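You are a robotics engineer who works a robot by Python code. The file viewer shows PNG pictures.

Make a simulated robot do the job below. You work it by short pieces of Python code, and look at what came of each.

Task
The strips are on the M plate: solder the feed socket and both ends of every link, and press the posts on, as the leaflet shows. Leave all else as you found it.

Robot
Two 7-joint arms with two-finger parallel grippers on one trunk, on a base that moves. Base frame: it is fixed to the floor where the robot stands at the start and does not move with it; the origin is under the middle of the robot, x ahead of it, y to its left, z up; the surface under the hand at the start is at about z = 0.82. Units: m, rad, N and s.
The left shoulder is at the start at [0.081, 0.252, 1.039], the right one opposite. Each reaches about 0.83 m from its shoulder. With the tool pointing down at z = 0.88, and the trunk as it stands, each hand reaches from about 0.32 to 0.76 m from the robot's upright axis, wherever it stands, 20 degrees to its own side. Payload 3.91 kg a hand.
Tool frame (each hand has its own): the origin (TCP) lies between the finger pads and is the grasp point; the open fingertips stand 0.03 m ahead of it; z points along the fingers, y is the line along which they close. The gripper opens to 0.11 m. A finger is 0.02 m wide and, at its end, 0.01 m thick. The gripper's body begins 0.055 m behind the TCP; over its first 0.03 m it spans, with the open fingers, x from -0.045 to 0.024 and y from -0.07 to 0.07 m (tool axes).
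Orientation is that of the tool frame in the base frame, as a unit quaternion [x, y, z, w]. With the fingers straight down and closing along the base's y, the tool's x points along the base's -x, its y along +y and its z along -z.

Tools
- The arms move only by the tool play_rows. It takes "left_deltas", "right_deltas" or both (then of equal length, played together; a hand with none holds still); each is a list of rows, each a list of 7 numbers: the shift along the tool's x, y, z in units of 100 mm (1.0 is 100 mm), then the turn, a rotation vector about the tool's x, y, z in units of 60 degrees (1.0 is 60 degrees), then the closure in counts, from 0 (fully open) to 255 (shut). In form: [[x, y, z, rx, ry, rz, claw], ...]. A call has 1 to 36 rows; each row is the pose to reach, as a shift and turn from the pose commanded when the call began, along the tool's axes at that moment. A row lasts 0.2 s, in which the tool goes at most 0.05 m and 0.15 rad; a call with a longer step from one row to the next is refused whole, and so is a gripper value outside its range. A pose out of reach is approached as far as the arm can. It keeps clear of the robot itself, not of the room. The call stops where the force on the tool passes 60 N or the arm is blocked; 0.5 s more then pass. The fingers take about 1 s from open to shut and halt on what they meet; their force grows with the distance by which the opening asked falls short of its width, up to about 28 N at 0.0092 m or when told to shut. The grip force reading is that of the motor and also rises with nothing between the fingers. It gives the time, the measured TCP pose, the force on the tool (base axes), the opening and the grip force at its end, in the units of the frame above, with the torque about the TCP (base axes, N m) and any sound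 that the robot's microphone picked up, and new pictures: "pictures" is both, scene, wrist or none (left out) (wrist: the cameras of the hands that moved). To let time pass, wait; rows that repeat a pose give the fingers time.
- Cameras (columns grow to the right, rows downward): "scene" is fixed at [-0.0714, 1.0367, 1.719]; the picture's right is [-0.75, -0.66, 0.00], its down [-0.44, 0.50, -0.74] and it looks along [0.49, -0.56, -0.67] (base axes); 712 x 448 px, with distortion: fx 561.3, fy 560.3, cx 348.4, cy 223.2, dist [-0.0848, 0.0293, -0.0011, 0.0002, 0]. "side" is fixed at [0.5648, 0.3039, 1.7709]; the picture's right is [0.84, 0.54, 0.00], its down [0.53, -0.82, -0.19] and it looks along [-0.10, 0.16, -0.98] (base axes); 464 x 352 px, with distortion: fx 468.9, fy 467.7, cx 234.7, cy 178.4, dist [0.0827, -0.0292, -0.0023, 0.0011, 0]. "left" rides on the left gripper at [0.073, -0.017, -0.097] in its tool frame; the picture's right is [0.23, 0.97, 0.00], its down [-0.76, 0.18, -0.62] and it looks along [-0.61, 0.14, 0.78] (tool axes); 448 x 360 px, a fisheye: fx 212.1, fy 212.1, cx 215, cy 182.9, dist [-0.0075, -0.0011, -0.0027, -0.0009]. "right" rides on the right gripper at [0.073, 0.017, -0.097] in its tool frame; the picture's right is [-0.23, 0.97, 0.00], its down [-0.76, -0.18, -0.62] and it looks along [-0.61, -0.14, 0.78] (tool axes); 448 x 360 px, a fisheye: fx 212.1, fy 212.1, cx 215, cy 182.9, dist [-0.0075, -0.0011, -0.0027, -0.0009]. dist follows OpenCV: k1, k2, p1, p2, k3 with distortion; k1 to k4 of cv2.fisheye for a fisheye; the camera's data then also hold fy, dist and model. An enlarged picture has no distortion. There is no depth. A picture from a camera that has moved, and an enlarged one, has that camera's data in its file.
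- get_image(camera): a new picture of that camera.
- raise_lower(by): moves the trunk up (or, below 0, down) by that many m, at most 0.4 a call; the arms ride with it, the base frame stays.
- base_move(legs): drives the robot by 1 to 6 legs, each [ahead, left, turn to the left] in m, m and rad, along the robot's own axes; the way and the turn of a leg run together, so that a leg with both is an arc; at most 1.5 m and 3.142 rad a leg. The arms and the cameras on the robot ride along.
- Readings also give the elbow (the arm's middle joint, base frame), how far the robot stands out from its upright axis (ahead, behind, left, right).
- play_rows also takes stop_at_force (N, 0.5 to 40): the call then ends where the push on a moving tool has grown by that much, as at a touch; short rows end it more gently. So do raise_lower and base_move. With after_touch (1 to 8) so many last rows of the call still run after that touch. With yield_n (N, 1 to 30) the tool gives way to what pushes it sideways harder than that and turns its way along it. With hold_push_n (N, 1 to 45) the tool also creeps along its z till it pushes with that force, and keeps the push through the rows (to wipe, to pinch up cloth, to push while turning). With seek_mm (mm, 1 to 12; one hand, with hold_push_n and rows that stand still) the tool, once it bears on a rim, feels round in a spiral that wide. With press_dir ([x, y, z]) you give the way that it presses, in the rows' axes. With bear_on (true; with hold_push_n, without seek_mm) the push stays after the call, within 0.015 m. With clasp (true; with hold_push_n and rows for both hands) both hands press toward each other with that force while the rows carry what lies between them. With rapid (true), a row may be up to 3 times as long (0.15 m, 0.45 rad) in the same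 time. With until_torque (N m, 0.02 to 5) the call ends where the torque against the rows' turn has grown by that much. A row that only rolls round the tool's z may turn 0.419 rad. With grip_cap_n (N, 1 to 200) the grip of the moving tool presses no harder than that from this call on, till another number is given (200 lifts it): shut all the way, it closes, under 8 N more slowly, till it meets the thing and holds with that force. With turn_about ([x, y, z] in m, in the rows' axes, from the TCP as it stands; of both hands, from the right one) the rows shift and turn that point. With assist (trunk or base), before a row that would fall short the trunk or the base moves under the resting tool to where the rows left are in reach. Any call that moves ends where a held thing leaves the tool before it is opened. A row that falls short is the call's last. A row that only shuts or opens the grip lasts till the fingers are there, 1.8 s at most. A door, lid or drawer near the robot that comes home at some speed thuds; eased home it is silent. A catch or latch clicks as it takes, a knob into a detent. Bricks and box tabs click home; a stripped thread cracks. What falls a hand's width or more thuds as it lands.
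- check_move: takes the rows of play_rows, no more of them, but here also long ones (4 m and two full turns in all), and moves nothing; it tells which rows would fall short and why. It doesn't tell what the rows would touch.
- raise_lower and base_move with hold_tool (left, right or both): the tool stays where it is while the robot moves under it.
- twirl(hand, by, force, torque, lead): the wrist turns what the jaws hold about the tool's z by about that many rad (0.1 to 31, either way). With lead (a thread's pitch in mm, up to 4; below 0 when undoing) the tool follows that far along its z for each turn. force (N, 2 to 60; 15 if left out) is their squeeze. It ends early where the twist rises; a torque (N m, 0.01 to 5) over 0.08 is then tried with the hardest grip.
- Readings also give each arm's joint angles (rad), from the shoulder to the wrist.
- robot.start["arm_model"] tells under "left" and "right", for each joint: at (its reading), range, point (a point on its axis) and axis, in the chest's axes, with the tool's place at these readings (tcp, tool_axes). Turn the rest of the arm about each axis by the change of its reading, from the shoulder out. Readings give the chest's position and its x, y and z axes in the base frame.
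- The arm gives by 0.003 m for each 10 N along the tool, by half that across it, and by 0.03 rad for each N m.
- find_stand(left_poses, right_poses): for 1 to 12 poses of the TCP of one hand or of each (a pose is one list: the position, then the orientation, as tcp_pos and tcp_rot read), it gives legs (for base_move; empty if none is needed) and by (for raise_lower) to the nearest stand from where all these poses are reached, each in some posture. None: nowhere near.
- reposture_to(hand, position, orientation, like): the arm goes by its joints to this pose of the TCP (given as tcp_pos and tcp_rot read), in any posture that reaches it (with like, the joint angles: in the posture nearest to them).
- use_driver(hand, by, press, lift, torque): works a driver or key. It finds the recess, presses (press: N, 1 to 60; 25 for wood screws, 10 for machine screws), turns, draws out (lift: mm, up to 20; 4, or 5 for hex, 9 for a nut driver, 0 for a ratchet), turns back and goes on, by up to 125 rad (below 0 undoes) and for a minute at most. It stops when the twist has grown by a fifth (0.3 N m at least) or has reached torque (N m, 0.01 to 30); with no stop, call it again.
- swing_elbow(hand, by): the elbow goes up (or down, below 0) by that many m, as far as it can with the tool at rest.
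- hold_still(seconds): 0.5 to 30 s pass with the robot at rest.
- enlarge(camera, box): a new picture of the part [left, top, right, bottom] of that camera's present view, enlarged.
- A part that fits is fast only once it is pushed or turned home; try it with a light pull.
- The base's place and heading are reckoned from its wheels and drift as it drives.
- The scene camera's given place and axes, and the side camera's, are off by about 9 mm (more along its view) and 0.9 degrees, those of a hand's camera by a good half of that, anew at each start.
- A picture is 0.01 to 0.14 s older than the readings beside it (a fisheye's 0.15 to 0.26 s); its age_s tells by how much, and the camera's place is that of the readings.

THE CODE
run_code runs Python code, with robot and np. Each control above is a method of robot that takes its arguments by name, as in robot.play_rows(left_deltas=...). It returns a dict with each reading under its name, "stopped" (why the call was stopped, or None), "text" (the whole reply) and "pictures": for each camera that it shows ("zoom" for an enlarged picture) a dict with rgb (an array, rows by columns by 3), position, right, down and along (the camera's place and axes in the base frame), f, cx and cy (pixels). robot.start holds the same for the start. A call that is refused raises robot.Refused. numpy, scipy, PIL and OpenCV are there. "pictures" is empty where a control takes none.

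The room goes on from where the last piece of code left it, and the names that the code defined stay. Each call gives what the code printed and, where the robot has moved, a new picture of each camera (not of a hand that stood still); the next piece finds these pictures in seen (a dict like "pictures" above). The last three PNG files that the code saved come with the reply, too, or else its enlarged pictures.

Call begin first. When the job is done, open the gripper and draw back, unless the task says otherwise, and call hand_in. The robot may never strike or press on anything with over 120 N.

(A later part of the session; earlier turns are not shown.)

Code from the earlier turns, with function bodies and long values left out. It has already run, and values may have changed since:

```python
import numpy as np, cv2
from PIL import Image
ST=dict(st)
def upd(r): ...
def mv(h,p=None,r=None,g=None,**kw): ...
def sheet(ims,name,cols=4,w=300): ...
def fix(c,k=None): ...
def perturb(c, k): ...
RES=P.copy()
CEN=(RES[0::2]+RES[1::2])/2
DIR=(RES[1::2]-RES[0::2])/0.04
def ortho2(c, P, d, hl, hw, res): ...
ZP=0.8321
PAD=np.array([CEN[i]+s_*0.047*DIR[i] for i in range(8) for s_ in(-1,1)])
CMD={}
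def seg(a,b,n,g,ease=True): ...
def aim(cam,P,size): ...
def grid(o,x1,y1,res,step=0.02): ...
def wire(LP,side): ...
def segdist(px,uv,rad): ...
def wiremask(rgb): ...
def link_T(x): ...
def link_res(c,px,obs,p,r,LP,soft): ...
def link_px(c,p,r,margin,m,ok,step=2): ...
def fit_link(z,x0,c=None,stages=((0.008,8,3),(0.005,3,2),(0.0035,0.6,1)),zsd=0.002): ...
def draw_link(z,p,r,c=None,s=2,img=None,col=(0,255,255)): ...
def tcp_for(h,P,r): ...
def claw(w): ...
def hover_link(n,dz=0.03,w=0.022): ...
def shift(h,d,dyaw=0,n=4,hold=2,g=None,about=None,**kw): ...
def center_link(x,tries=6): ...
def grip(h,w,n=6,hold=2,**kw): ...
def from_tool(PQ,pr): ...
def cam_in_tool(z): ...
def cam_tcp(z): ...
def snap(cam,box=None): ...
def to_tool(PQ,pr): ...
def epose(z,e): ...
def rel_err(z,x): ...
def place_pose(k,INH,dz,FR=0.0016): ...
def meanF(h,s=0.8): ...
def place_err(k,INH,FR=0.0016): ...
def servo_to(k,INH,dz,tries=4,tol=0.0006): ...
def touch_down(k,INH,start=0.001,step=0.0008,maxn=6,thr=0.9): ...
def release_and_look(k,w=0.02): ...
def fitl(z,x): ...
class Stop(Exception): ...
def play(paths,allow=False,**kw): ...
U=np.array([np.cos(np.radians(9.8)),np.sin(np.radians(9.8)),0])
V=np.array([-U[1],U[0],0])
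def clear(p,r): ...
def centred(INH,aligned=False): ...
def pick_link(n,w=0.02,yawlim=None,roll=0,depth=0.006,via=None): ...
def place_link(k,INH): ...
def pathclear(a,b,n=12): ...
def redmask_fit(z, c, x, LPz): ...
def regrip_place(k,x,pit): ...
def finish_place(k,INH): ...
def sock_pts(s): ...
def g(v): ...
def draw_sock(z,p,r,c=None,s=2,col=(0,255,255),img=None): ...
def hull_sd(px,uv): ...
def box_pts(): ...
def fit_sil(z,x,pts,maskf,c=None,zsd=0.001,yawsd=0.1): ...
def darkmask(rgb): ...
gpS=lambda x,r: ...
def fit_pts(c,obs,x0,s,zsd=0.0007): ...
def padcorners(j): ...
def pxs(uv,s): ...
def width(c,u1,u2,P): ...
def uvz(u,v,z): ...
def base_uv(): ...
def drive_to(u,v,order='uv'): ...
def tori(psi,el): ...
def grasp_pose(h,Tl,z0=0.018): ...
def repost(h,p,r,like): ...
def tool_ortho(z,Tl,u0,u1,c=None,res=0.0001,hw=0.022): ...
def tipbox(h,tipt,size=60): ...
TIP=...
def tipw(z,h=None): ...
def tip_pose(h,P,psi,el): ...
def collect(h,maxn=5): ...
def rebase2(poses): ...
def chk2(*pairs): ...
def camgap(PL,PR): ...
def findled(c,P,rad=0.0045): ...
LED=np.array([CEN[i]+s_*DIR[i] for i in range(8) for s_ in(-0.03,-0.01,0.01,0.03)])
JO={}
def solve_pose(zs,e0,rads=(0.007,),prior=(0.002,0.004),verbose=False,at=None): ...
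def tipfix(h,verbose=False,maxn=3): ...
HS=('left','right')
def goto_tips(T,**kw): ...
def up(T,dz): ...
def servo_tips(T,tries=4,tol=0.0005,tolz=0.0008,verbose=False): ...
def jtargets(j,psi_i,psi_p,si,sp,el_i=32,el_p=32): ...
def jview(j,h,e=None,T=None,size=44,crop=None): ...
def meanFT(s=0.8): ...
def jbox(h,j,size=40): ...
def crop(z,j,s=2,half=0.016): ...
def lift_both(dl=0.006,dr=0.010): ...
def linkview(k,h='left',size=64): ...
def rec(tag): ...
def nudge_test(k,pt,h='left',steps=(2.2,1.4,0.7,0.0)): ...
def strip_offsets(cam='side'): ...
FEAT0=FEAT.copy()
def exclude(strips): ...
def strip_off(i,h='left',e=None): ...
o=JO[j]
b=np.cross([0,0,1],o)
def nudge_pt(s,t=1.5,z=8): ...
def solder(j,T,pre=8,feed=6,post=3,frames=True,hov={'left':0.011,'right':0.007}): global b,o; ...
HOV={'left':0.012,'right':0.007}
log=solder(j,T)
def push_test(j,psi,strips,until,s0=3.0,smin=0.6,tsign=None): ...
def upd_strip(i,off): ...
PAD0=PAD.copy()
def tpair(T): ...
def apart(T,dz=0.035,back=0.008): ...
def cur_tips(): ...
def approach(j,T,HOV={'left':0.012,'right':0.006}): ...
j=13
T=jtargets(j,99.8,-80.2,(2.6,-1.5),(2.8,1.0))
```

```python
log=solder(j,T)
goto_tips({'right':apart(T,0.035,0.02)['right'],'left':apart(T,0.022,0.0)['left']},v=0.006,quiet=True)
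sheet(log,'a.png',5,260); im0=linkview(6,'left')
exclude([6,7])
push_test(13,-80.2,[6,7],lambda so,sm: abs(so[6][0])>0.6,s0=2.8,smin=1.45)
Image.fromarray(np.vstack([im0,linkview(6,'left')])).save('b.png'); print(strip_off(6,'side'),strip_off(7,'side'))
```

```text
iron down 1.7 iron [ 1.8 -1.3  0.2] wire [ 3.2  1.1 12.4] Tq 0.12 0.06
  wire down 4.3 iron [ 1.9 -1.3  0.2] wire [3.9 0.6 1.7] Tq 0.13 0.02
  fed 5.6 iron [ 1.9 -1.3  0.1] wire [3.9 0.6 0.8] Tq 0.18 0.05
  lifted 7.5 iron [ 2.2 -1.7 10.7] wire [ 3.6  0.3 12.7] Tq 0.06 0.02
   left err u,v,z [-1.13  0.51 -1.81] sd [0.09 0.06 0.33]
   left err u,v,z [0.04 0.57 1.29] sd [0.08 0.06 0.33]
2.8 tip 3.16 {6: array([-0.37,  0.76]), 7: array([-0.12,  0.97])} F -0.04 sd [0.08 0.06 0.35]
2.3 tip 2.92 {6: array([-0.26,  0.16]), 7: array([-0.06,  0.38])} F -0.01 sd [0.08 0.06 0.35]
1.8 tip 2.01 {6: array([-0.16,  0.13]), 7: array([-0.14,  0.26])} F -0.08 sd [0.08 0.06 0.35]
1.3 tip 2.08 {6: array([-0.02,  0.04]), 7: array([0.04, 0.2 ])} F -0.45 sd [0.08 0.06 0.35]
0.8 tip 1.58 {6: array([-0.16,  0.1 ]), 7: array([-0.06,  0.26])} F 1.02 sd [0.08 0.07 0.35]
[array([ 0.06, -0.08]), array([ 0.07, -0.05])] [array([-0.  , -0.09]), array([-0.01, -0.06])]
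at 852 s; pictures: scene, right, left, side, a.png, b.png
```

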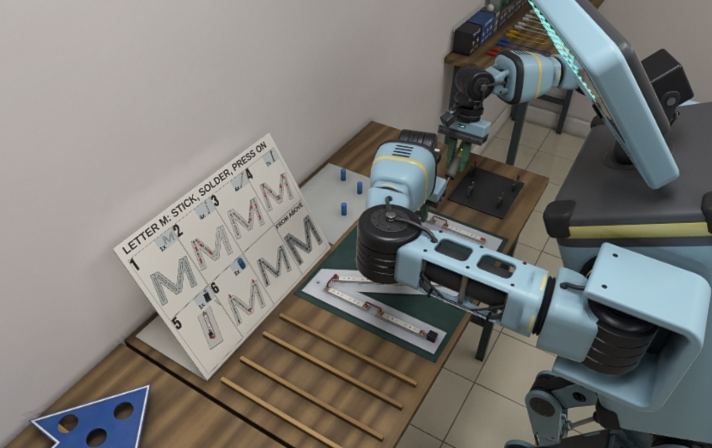

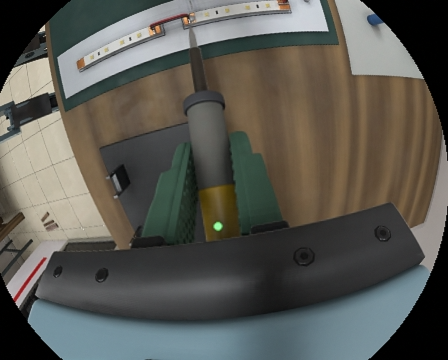

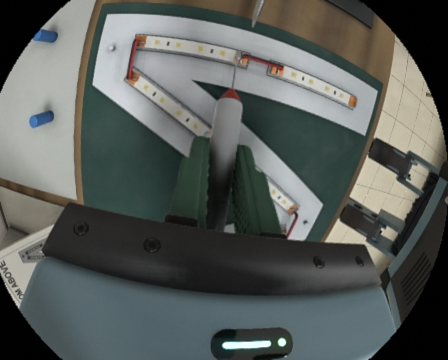

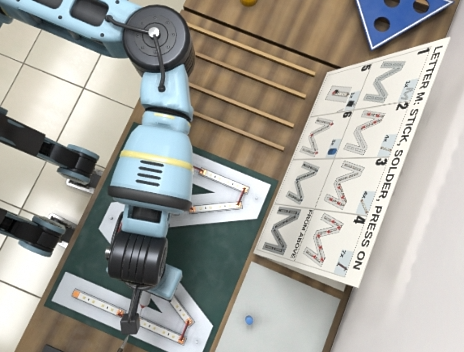

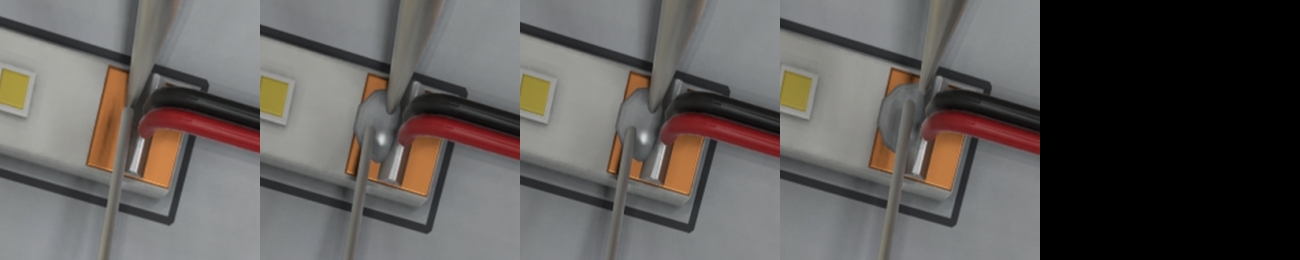

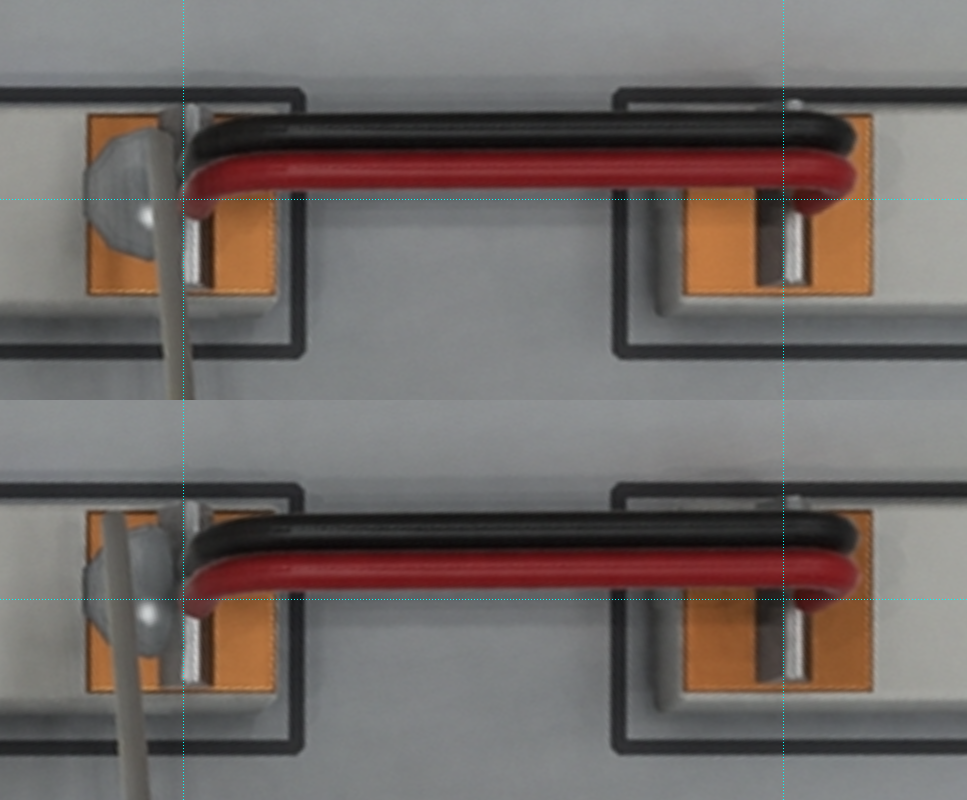

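```python
exclude([])
def axis(psi,el): return np.array([np.cos(np.radians(psi))*np.cos(np.radians(el)),np.sin(np.radians(psi))*np.cos(np.radians(el)),-np.sin(np.radians(el))])
def offs(T,HOV): return {h:(T[h][0]+[0,0,HOV[h][1]]-HOV[h][0]*axis(*T[h][1:]),*T[h][1:]) for h in T}
HOV0={'left':(0.014,0.004),'right':(0.003,0.003)}
def approach(j,T,HOV=HOV0):
    Hh=offs(T,HOV); A=apart(Hh,0.03,0.004); t=chk2(tpair(A),tpair(T)); g=camgap(*tpair(T)); cl=[float(clear(*p)[1]) for p in tpair(T)]; print('joint',j,t,'camgap',round(g,3),'leaflet',cl)
    assert 'every' in t and g>0.062 and min(cl)>0.015
    C=cur_tips(); goto_tips({h:(np.r_[C[h][0][:2],max(C[h][0][2],ZP+0.033)],*C[h][1:]) for h in HS},v=0.008,quiet=True)
    goto_tips(A,v=0.015,w=0.06,quiet=True)
    H2=up(Hh,{'left':0.008,'right':0.014}); goto_tips(H2,v=0.005,hold=2,quiet=True); servo_tips(H2,tries=1)
    goto_tips(Hh,v=0.002,hold=2,quiet=True); servo_tips(Hh,tol=0.0006,tolz=0.001)
def solder(j,T,HOV=HOV0,pre=9,feed=6,post=3):
    o=JO[j]; b=np.cross([0,0,1],o); bl=jbox('left',j); log=[]; t0=ST['t']; Hh=offs(T,HOV)
    def rec(tag):
        z=snap('left',bl); Pi=tipfix('right',maxn=2)[0]-PAD[j]; Pp=tipfix('left',maxn=2)[0]-PAD[j]; f=lambda d:(np.array([d@o,d@b,d[2]])*1e3).round(1)
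        print(' ',tag,round(ST['t']-t0,1),'iron',f(Pi),'wire',f(Pp),'Tq',round(np.linalg.norm(ST['right_ft_torque']),2),round(np.linalg.norm(ST['left_ft_torque']),2)); log.append(crop(z,j)); return Pi,Pp
    still=lambda n: play({'right':[(*CMD['right'],255)]*n},quiet=True)
    goto_tips({'right':up(T,-0.0004)['right']},v=0.001,hold=3,quiet=True); Pi,Pp=rec('iron down')
    if Pi[2]>0.0009:
        mv('right',CMD['right'][0]-[0,0,min(Pi[2]-0.0003,0.0012)],nmin=2,hold=1,quiet=True); Pi,Pp=rec('iron lower'); pre-=1
    still(pre-4)
    goto_tips({'left':up(T,0.0)['left']},v=0.0028,hold=1,quiet=True); rec('wire down')
    still(feed); rec('fed')
    L=seg(CMD['left'],tip_pose('left',*Hh['left']),4,255); Rr=seg(CMD['right'],tip_pose('right',*offs(T,{h:(0.008,0.007) for h in T})['right']),5,255)
    play({'left':L+[L[-1]]*(post+1),'right':[(*CMD['right'],255)]*post+Rr},quiet=True)
    upd(robot.hold_still(seconds=3)); rec('lifted')
    return log
j=9; T=jtargets(j,71.6,-108.4,(-2.4,3.0),(-3.0,0.3))
HOV9={'left':(0.016,0.002),'right':(0.004,0.002)}
approach(j,T,HOV9)
sheet([jview(j,'left',T=T),jview(j,'right',T=T)],'a.png',2,560)
```

```text
joint 9 every row is in reach camgap 0.08 leaflet [0.105, 0.275]
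   right err u,v,z [-0.62  0.72  0.43] sd [0.02 0.02 0.02]
   left err u,v,z [ 0.73 -1.3  -0.37] sd [0.02 0.02 0.03]
   right err u,v,z [0.35 0.05 0.4 ] sd [0.01 0.01 0.02]
   left err u,v,z [ 0.46 -0.08  0.75] sd [0.02 0.02 0.03]
at 859 s; pictures: scene, right, left, side, a.png
```

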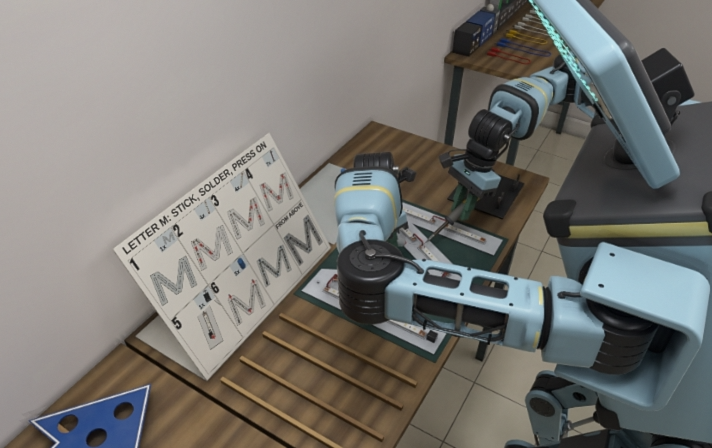

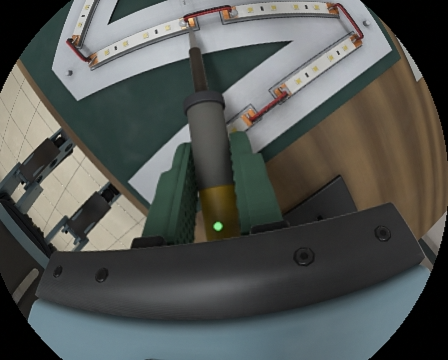

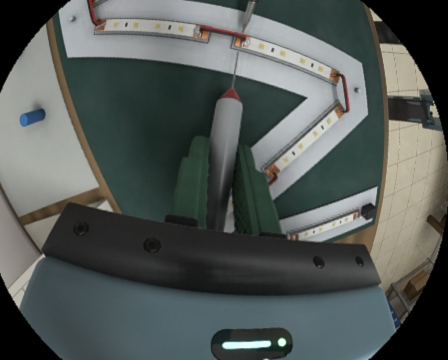

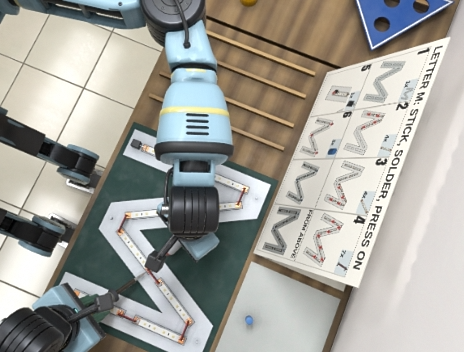

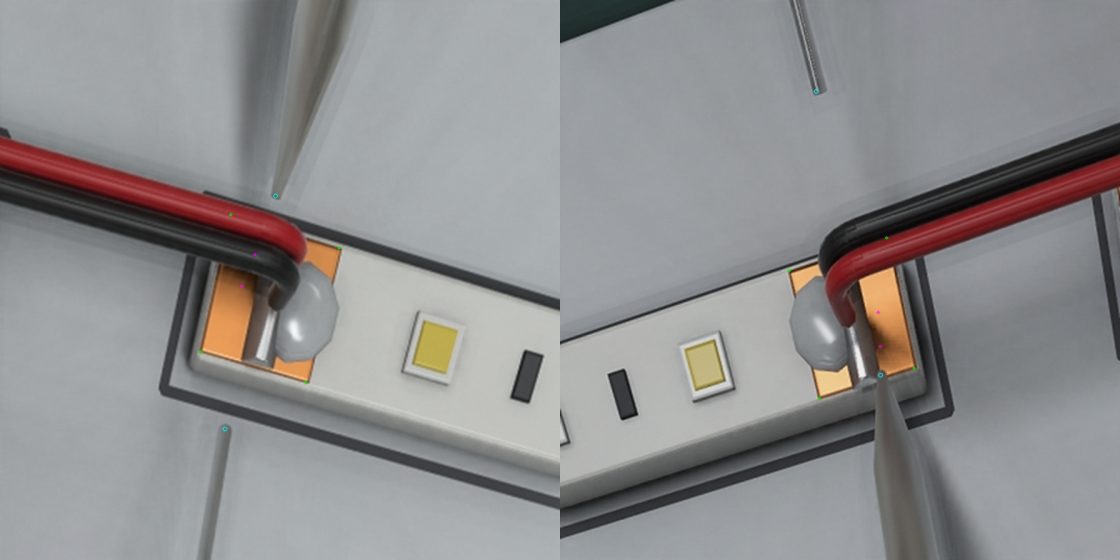

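```python
log=solder(j,T,HOV9)
log.append(crop(aim('right',PAD[j],40),j))
goto_tips(apart(offs(T,HOV9),0.03,0.01),v=0.006,quiet=True)
sheet(log,'a.png',5,260); im0=linkview(4,'left')
print(strip_off(4,'side'),strip_off(5,'side'))
exclude([5])
push_test(9,-108.4,[4,5],lambda so,sm: so[5][0]>0.3,s0=3.0,smin=1.2)
Image.fromarray(np.vstack([im0,linkview(4,'left')])).save('b.png'); print(strip_off(4,'side'),strip_off(5,'side'))
```

```text
iron down 1.9 iron [-2.2  3.   0.4] wire [ -2.8 -13.3  10.9] Tq 0.06 0.03
  wire down 4.6 iron [-2.2  2.8  0.4] wire [-3.5 -0.8  1.2] Tq 0.11 0.01
  fed 5.9 iron [-2.2  2.8  0.4] wire [-3.6 -0.6  1.1] Tq 0.08 0.04
  lifted 10.8 iron [-2.4  9.3 11.9] wire [ -3.4 -14.   11.6] Tq 0.06 0.03
[array([-0., -0.]), array([-0.05,  0.03])] [array([-0.34, -0.03]), array([-0.32, -0.07])]
   left err u,v,z [-0.21 -0.67 -1.65] sd [0.02 0.02 0.03]
   left err u,v,z [-0.6  -0.29  1.07] sd [0.02 0.02 0.03]
3.0 tip 2.83 {4: array([ 0.26, -0.11]), 5: array([-0.04, -0.15])} F -0.06 sd [0.02 0.02 0.03]
2.5 tip 3.17 {4: array([0.04, 0.  ]), 5: array([-0.36, -0.05])} F 0.2 sd [0.02 0.02 0.03]
2.0 tip 2.29 {4: array([0.  , 0.13]), 5: array([-0.42,  0.12])} F -0.05 sd [0.02 0.02 0.03]
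1.5 tip 1.98 {4: array([0.02, 0.05]), 5: array([-0.36,  0.04])} F 0.59 sd [0.02 0.02 0.03]
1.0 tip 1.96 {4: array([0.02, 0.08]), 5: array([-0.33,  0.05])} F 1.72 sd [0.02 0.02 0.03]
[array([ 0.01, -0.  ]), None] [array([-0.33, -0.02]), array([-0.3 , -0.07])]
at 890 s; pictures: scene, right, left, side, a.png, b.png
```

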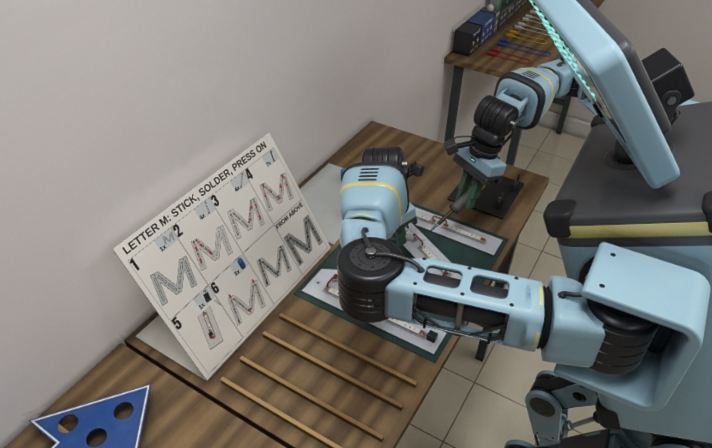

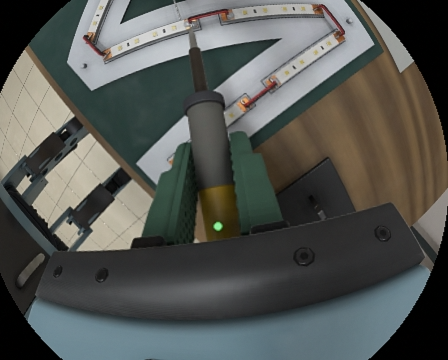

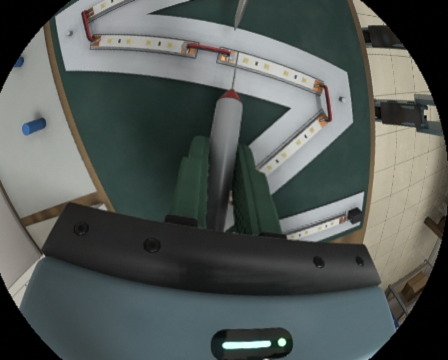

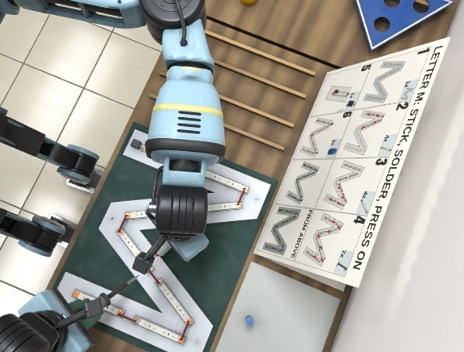

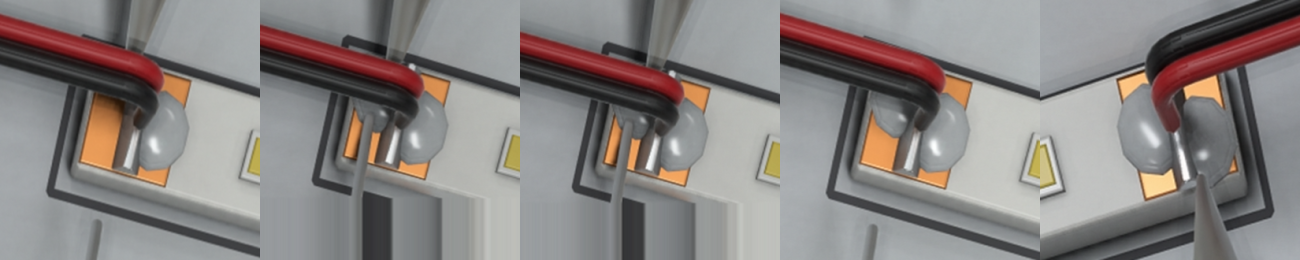

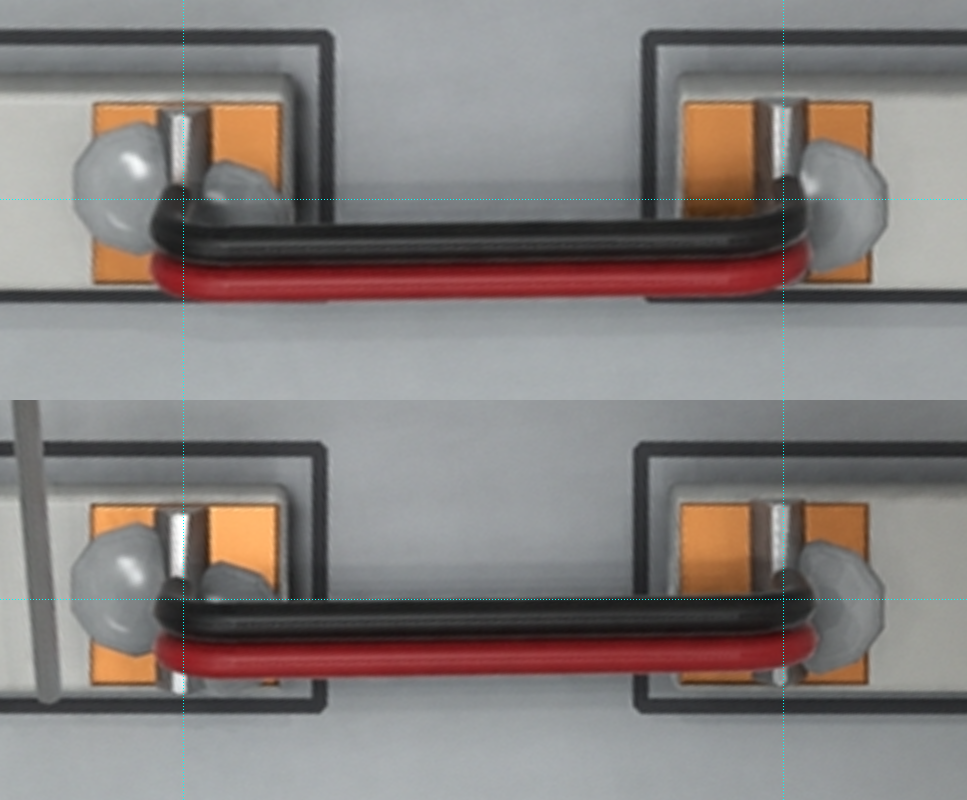

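```python
exclude([])
def strip_test(i,psi):
    d=np.array([np.cos(np.radians(psi)),np.sin(np.radians(psi)),0]); P0=CEN[i].copy(); P0[2]=ZP-0.002
    pt=lambda g,z=0:{'left':(P0-(0.0066+g*1e-3)*d+[0,0,z*1e-3],psi,32)}
    ir=(P0+0.05*d+[0,0,0.05],psi+180,32); t=chk2((tip_pose('left',*pt(3,40)['left']),tip_pose('right',*ir)),(tip_pose('left',*pt(0)['left']),tip_pose('right',*ir))); assert 'every' in t,t
    C=cur_tips(); goto_tips({h:(np.r_[C[h][0][:2],max(C[h][0][2],ZP+0.033)],*C[h][1:]) for h in HS},v=0.008,quiet=True)
    goto_tips({'left':pt(4,40)['left'],'right':ir},v=0.015,w=0.06,quiet=True); goto_tips(pt(3,6),v=0.004,hold=2,quiet=True); servo_tips(pt(3,6),tries=1)
    goto_tips(pt(2),v=0.001,hold=2,quiet=True); servo_tips(pt(1.5),tries=2,tolz=0.001)
    F0=meanFT(1.5)['left']; g=0.5; exclude([i])
    for k in range(6):
        goto_tips(pt(g),v=0.001,hold=2,quiet=True); F=meanFT(1.5)['left']-F0; so=[x for x in strip_off(i,'side') if x is not None] or [x for x in strip_off(i,'right') if x is not None]
        print(' strip',i,'gap cmd',g,'F',round(-F@d,2),so)
        if -F@d>0.7 or (so and np.abs(np.mean(so,0)).max()>0.35): break
        g-=0.5
    exclude([]); goto_tips(pt(3),v=0.002,quiet=True); goto_tips(pt(4,35),v=0.006,quiet=True)
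strip_test(7,-80.2)
```

```text
left err u,v,z [0.05 0.55 1.32] sd [0.01 0.02 0.07]
   left err u,v,z [-0.43 -0.1  -0.69] sd [0.01 0.02 0.06]
 strip 7 gap cmd 0.5 F 0.02 [array([-0.01, -0.08])]
 strip 7 gap cmd 0.0 F 0.23 [array([-0.01, -0.08])]
 strip 7 gap cmd -0.5 F 0.04 [array([-0.01, -0.08])]
 strip 7 gap cmd -1.0 F 0.31 [array([-0.01, -0.09])]
 strip 7 gap cmd -1.5 F 2.0 [array([-0.02, -0.07])]
at 914 s; pictures: scene, right, left, side, 2011_zoom.png, 2014_zoom.png, 2017_zoom.png
```

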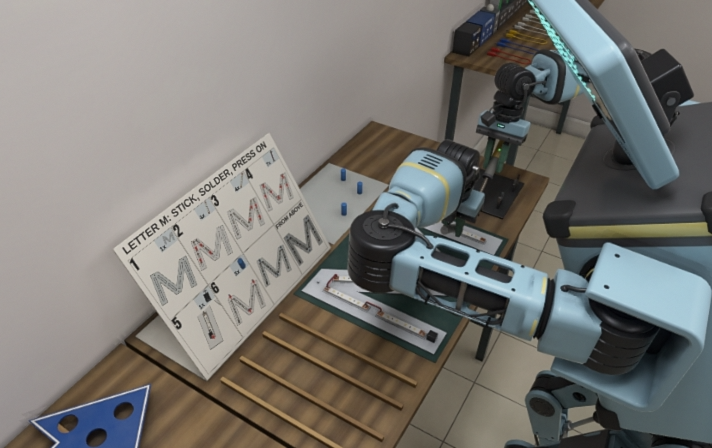

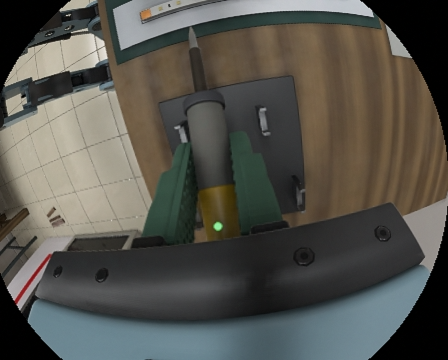

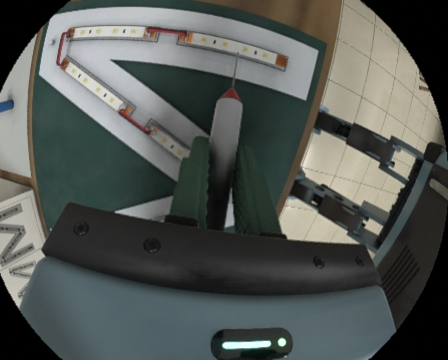

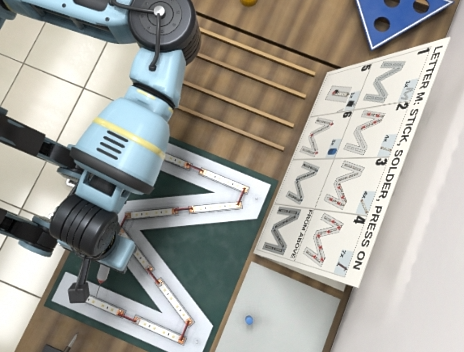

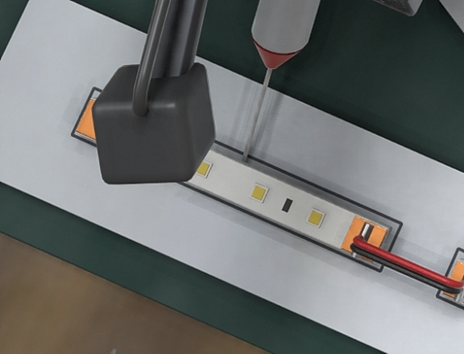

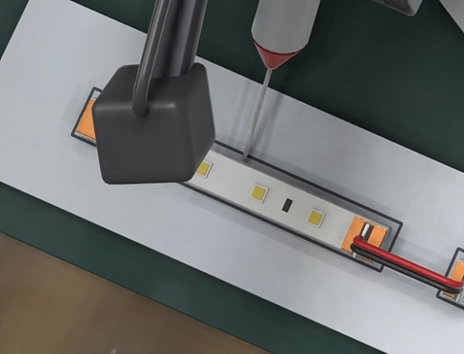

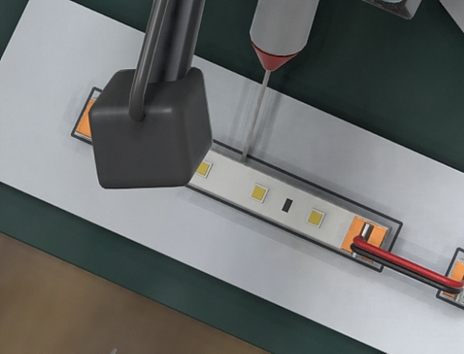

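```python
def solder(j,T,HOV=HOV0,fs=0.0,side=1,feed=5,post=2,gap=0.55):
    # fs: the foot's middle along o (mm); side: +1 outer, -1 inner
    o=JO[j]; b=np.cross([0,0,1],o); log=[]; t0=ST['t']; Hh=offs(T,HOV); want=fs+side*(1.6+gap)
    def rec(tag,pic=True):
        Pi=tipfix('right',maxn=3)[0]-PAD[j]; Pp=tipfix('left',maxn=3)[0]-PAD[j] if pic else np.zeros(3); f=lambda d:(np.array([d@o,d@b,d[2]])*1e3).round(1)
        print(' ',tag,round(ST['t']-t0,1),'iron',f(Pi),'wire',f(Pp) if pic else '','Tq',round(np.linalg.norm(ST['right_ft_torque']),2),round(np.linalg.norm(ST['left_ft_torque']),2))
        if pic: log.append(crop(aim('left',PAD[j],40),j))
        return Pi,Pp
    still=lambda n: play({'right':[(*CMD['right'],255)]*n},quiet=True)
    def retreat():
        L=seg(CMD['left'],tip_pose('left',*Hh['left']),4,255); Rr=seg(CMD['right'],tip_pose('right',*offs(T,{h:(0.008,0.007) for h in T})['right']),5,255)
        play({'left':L+[L[-1]]*(post+1),'right':[(*CMD['right'],255)]*post+Rr},quiet=True)
    goto_tips({'right':up(T,-0.0003)['right']},v=0.001,hold=2,quiet=True); tc=ST['t']-0.3; Pi,_=rec('iron down',False)
    for it in range(3):
        ds=want-Pi@o*1e3; dz=Pi[2]*1e3
        if side*ds>-0.3 and dz<0.75: break
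        d=o*(ds if side*ds<0 or dz>1.2 else 0)*1e-3; d[2]=-min(dz-0.3,0.9)*1e-3 if dz>=0.75 else 0
        if dz>1.2 and abs(Pi@o*1e3-fs)<1.9: d=o*side*0.0008
        if dz>=0.75: tc=ST['t']+0.4
        mv('right',CMD['right'][0]+d,nmin=2,hold=1,quiet=True); Pi,_=rec('iron adj',False)
    if Pi[2]>0.0011 or side*(Pi@o*1e3-want)>0.7:
        retreat(); upd(robot.hold_still(seconds=3)); print('  NOT FED'); return None
    n=int(np.ceil((1.7-(ST['t']-tc))/0.2))
    if n>0: still(n)
    goto_tips({'left':up(T,-0.0002)['left']},v=0.003,hold=1,quiet=True)
    still(feed); rec('fed')
    retreat(); upd(robot.hold_still(seconds=3)); rec('lifted'); log.append(crop(aim('right',PAD[j],40),j))
    return log
j=14; T=jtargets(j,99.8,-80.2,(2.7,1.0),(3.1,-1.3))
approach(j,T); log=solder(j,T,fs=0.15)
if log: sheet(log,'a.png',3,300)
```

```text
joint 14 every row is in reach camgap 0.08 leaflet [0.183, 0.326]
   right err u,v,z [-1.28 -0.15  0.36] sd [0.04 0.07 0.04]
   left err u,v,z [-0.96 -0.96  0.58] sd [0.02 0.03 0.03]
   right err u,v,z [-0.75  0.4  -0.14] sd [0.03 0.02 0.04]
   left err u,v,z [-0.03  0.34 -0.21] sd [0.02 0.02 0.03]
   right err u,v,z [-0.04 -0.87 -0.63] sd [0.03 0.02 0.04]
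   right err u,v,z [-0.05 -0.89 -0.66] sd [0.03 0.02 0.04]
   right err u,v,z [0.43 0.53 0.88] sd [0.03 0.02 0.04]
  iron down 1.7 iron [2.8 0.8 0.2] wire  Tq 0.09 0.02
  iron adj 2.4 iron [2.8 0.9 0.2] wire  Tq 0.12 0.06
  iron adj 3.1 iron [2.8 0.9 0.2] wire  Tq 0.1 0.04
  iron adj 3.8 iron [2.4 1.  0.2] wire  Tq 0.2 0.05
  fed 6.4 iron [2.3 1.1 0.3] wire [ 3.6 -0.9  1.4] Tq 0.19 0.02
  lifted 11.3 iron [ 2.6  7.9 11.8] wire [  3.7 -12.9  12.4] Tq 0.04 0.02
at 935 s; pictures: scene, right, left, side, a.png
```

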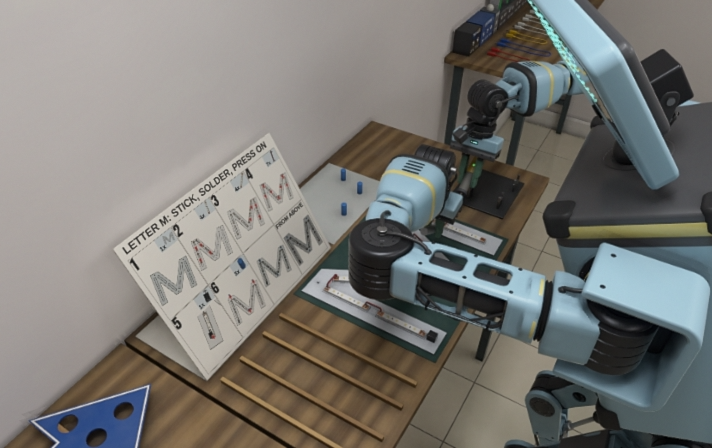

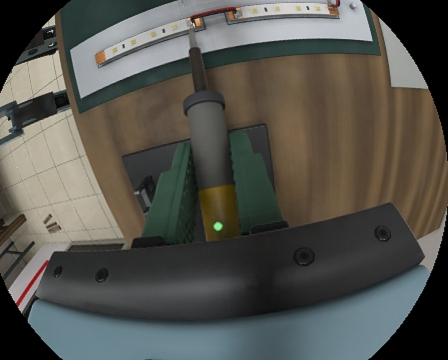

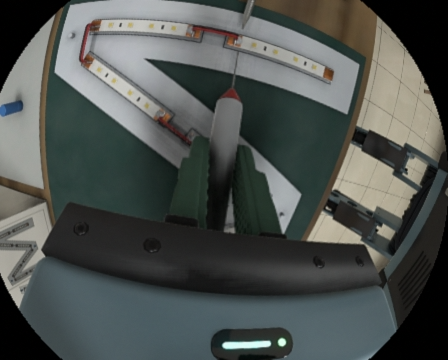

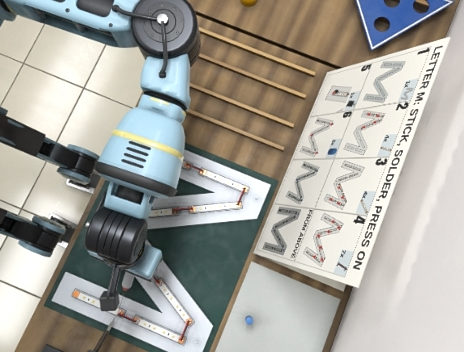

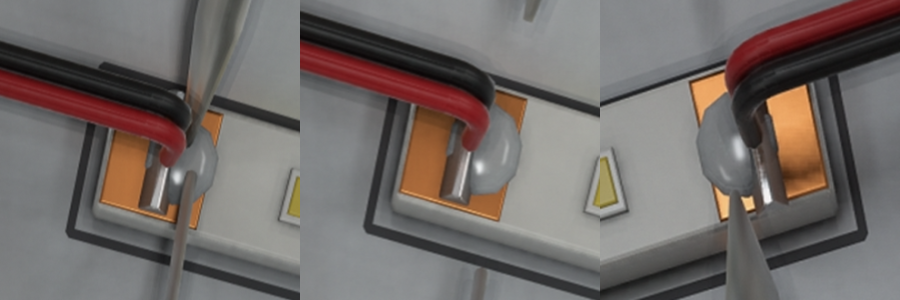

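```python
def corner_targets(j,fs=0.0,ft=0.0,end=-1):
    # tools come from the robot's side (end=-1) or the far side; ft: the foot's offset along u
    o=JO[j]; side=-1 if o@V>0 else 1
    ti=3.5 if side<0 else 3.0
    Pi=PAD[j]+(o*(fs+side*2.6)+U*(ft+end*ti))*1e-3+[0,0,0.0004]
    Pp=PAD[j]+(o*(fs+side*0.3)+U*(ft+end*4.2))*1e-3+[0,0,0.0042]
    return {'right':(Pi,9.8+90+end*22,30),'left':(Pp,9.8-90-end*22,30)},side
def goover(T,dz=0.03):
    A=apart(T,dz,0.012); t=chk2(tpair(A)); assert 'every' in t,t
    C=cur_tips(); goto_tips({h:(np.r_[C[h][0][:2],max(C[h][0][2],ZP+0.033)],*C[h][1:]) for h in HS},v=0.008,quiet=True)
    print('leaflet',[float(pathclear(CMD[h],tip_pose(h,*A[h]))[1]) for h in HS]); assert min(pathclear(CMD[h],tip_pose(h,*A[h]))[1] for h in HS)>0.015
    goto_tips(A,v=0.015,w=0.06,hold=2,quiet=True)
def footview(j,h,e=None,half=0.008,res=0.00005):
    if e is None: e=tipfix(h)[1]
    z=aim(h,PAD[j],36); c=perturb(fix(z),e); im=ortho2(c,PAD[j]+[0,0,0.0015],JO[j],half,half,res).copy(); n=int(half/res)
    for k in(-1.6,0,1.6): im[int(round(n-k*1e-3/res)),::4]=[0,255,255]
    for k in(-5.5,0,5.5): im[::4,int(round(n-k*1e-3/res))]=[0,255,255]
    cv2.putText(im,'%d %s'%(j,h[0]),(3,14),0,0.5,(255,255,0),1); return im
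def feet(js):
    E_={h:tipfix(h)[1] for h in HS}; sheet([footview(j,h,E_[h]) for j in js for h in HS],'a.png',4,320)
T,side=corner_targets(11); print(camgap(*tpair(T)))
Tm={h:(T[h][0]-0.018*V+0.006*U,*T[h][1:]) for h in T}; goover(Tm); feet([11,12])
```

```text
0.10070863971265663
leaflet [0.125, 0.282]
at 938 s; pictures: scene, right, left, side, a.png
```

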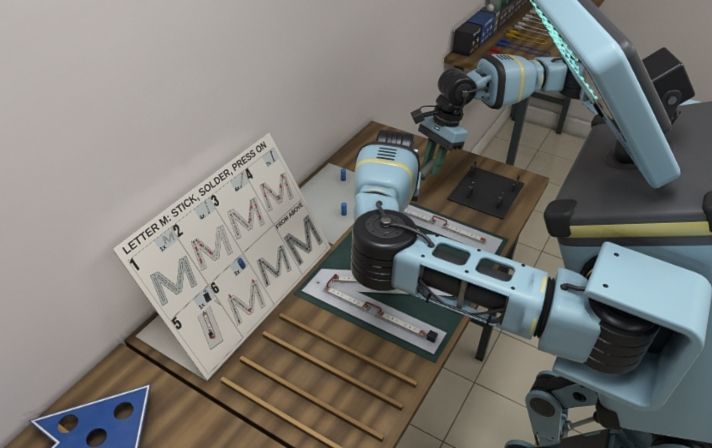

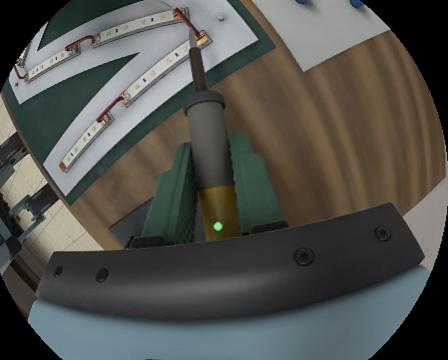

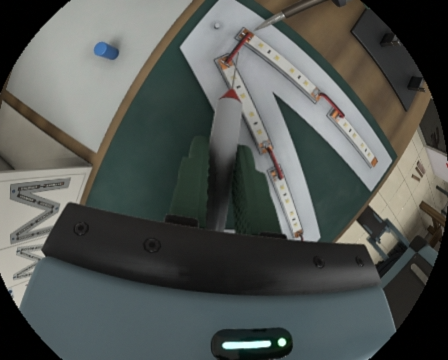

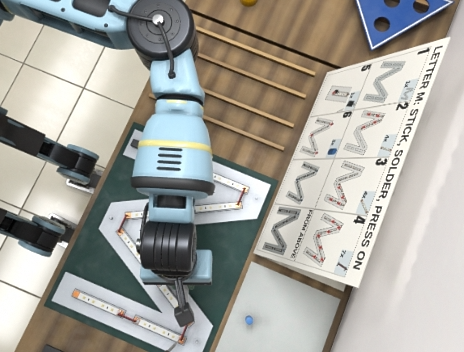

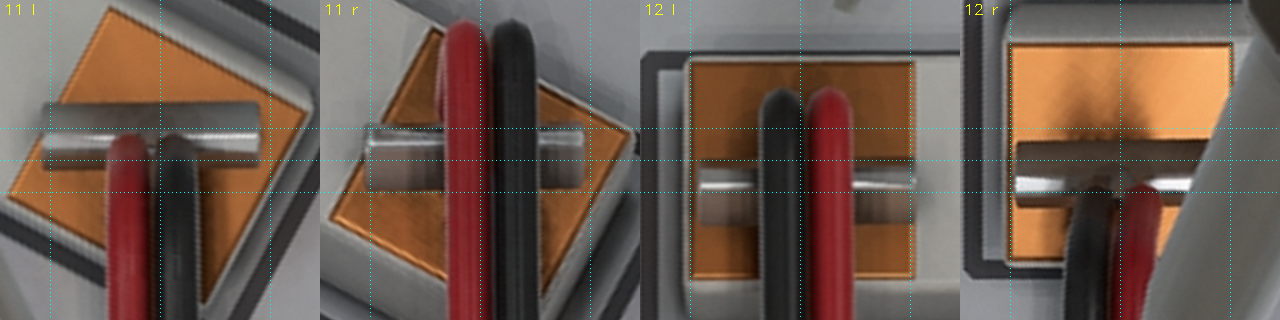

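```python
HOVC={'left':(0.012,0.006),'right':(0.003,0.003)}
j=11; T,side=corner_targets(j,0.7,-0.45)
approach(j,T,HOVC); im=[jview(j,'left',T=T),jview(j,'right',T=T)]
log=solder(j,T,HOVC,fs=0.7,side=side)
sheet([i[250:650,250:650] for i in im]+(log or []),'a.png',5,270)
```

```text
joint 11 every row is in reach camgap 0.101 leaflet [0.111, 0.25]
   right err u,v,z [-0.64 -1.31  0.35] sd [0.01 0.03 0.07]
   left err u,v,z [-0.83 -0.64 -0.23] sd [0.02 0.03 0.09]
   right err u,v,z [-0.18 -0.06 -0.54] sd [0.01 0.02 0.06]
   left err u,v,z [-0.07  0.14  0.45] sd [0.01 0.02 0.09]
  iron down 1.7 iron [-2.1  4.4  0.7] wire  Tq 0.01 0.02
  iron adj 2.4 iron [-1.5  4.5  0.3] wire  Tq 0.05 0.03
  fed 5.9 iron [-1.1  4.8  0.3] wire [-0.2  5.3  4.3] Tq 0.09 0.02
  lifted 10.6 iron [-7.6  6.9 11.8] wire [ 9.6  9.  16.5] Tq 0.04 0.02
at 954 s; pictures: scene, right, left, side, a.png
```

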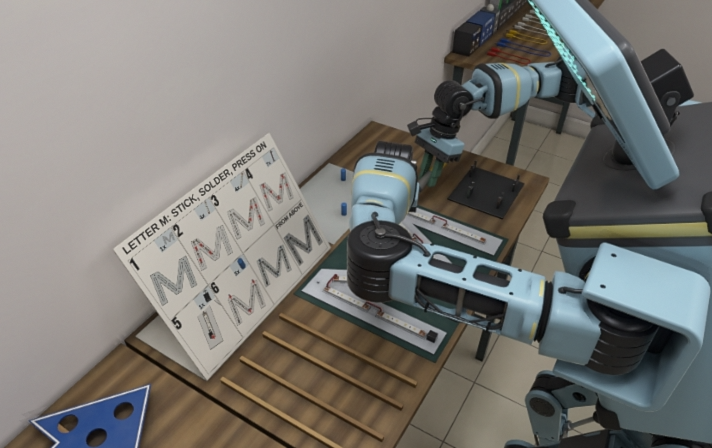

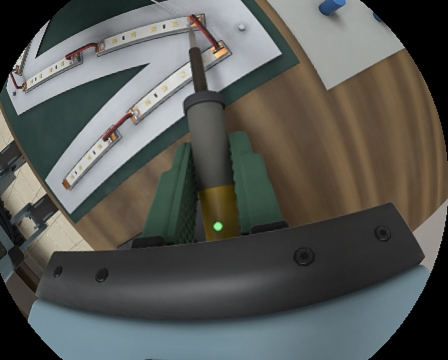

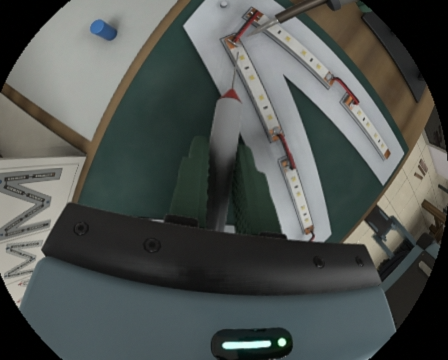

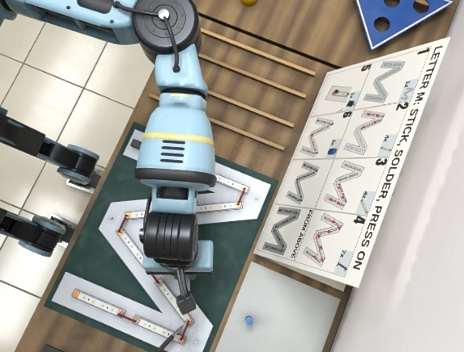

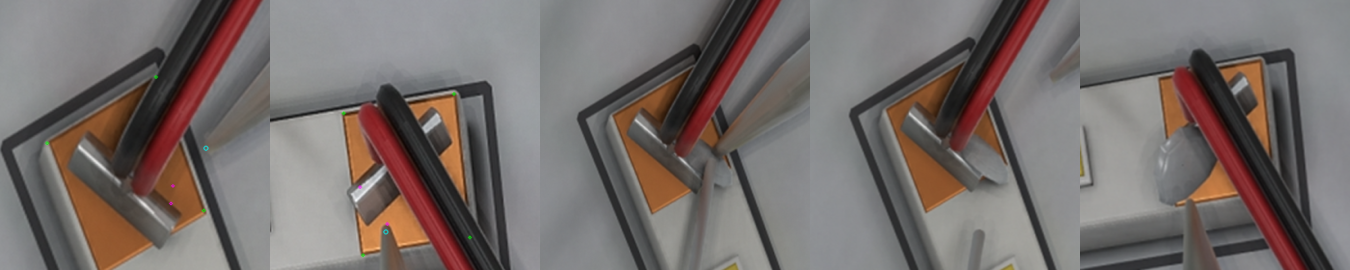

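```python
def hold_test(j,fs,P0,psi,el=30,z=0.008,s0=2.2,d=None,cs=1.95):
    # P0: the tip's place at s=0; it moves along -o
    o=JO[j] if d is None else d
    pt=lambda s,zz=z:{'left':(P0+o*(fs+s)*1e-3+[0,0,zz],psi,el)}
    C=cur_tips()['right']; goto_tips({'right':(C[0]+[0,0,0.012]-0.02*axis(*C[1:]),*C[1:]),'left':pt(7,0.022)['left']},v=0.006,quiet=True)
    goto_tips(pt(5.5),v=0.002,hold=2,quiet=True); servo_tips(pt(5),tries=2,tol=0.0008,tolz=0.0015)
    F0=meanFT(1.2)['left']; s_=s0; ok=None
    for i in range(8):
        goto_tips(pt(s_),v=0.001,hold=2,quiet=True); F=(meanFT(1.2)['left']-F0)@o; sm=(tipfix('left')[0]-P0)@o*1e3-fs; print('  test cmd',round(s_,1),'tip',round(sm,2),'F',round(F,2))
        if F>0.75: ok=True; break
        if sm<cs-0.9: ok=False; break
        s_-=0.6
    goto_tips(pt(5),v=0.002,quiet=True); goto_tips(pt(6,0.025),v=0.005,quiet=True); print('  HOLDS' if ok else '  DOES NOT HOLD'); return ok
ok=hold_test(11,0.7,PAD[11]-0.00045*U,T['left'][1])
Tm={h:(T[h][0]-0.018*V+0.006*U,*T[h][1:]) for h in T}; goover(Tm); feet([11,12])
```

```text
left err u,v,z [ 0.86 -0.64 -0.16] sd [0.01 0.03 0.09]
   left err u,v,z [ 0.35  0.34 -0.  ] sd [0.01 0.02 0.08]
  test cmd 2.2 tip 2.03 F -0.11
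  test cmd 1.6 tip 2.0 F -0.32
  test cmd 1.0 tip 1.33 F 0.32
  test cmd 0.4 tip 1.53 F 0.07
  test cmd -0.2 tip 1.67 F -0.25
  test cmd -0.8 tip -0.97 F -0.18
  DOES NOT HOLD
leaflet [0.122, 0.282]
at 978 s; pictures: scene, right, left, side, a.png
```

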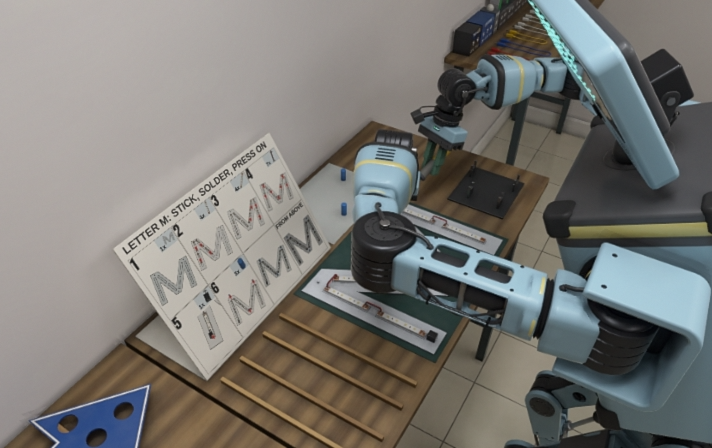

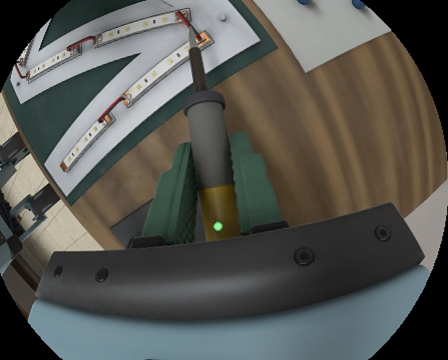

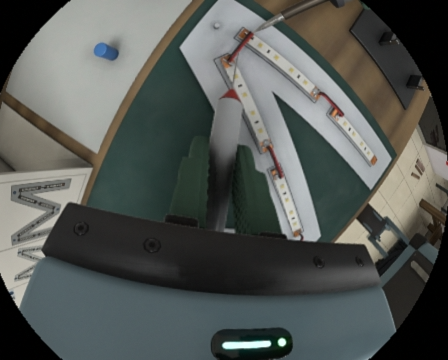

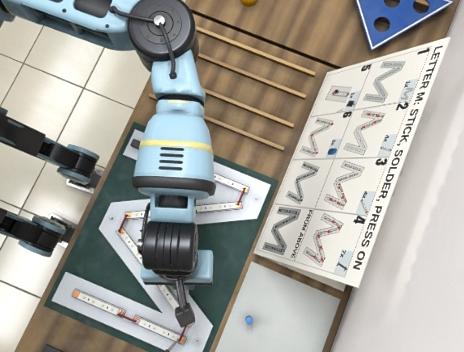

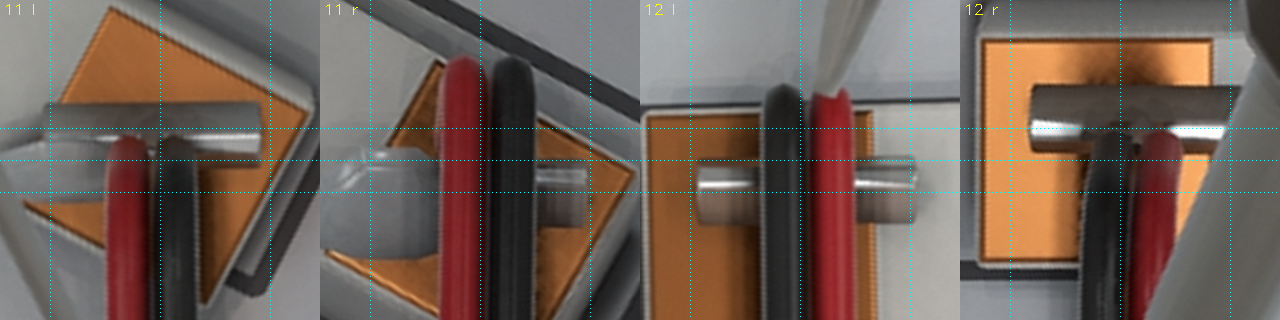

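```python
goto_tips({'left':(uvz(0.45,0.36,0.93),-80,30),'right':(uvz(0.50,-0.03,0.92),100,30)},quiet=True)
upd(robot.hold_still(seconds=1))
for i in range(8): print(i,strip_off(i,'side'))
z=aim('side',(CEN[4]+CEN[5])/2+0.01*U,130); Image.fromarray(np.rot90(ortho2(fix(z),(CEN[4]+CEN[5])/2,DIR[4],0.14,0.035,0.0002))).save('a.png')
```

```text
0 [array([ 0.08, -0.04]), array([ 0.04, -0.02])]
1 [array([-0.07, -0.07]), array([-0.1 , -0.06])]
2 [array([0.07, 0.02]), array([0.07, 0.02])]
3 [array([-0.1 ,  0.02]), array([-0.05,  0.02])]
4 [array([0.2 , 1.49]), array([0.13, 0.61])]
5 [array([-0.17, -1.45]), array([-0.18, -2.39])]
6 [array([ 0.06, -0.05]), array([ 0.06, -0.01])]
7 [array([-0.01, -0.05]), array([-0.01, -0.03])]
at 983 s; pictures: scene, right, left, side, a.png
```

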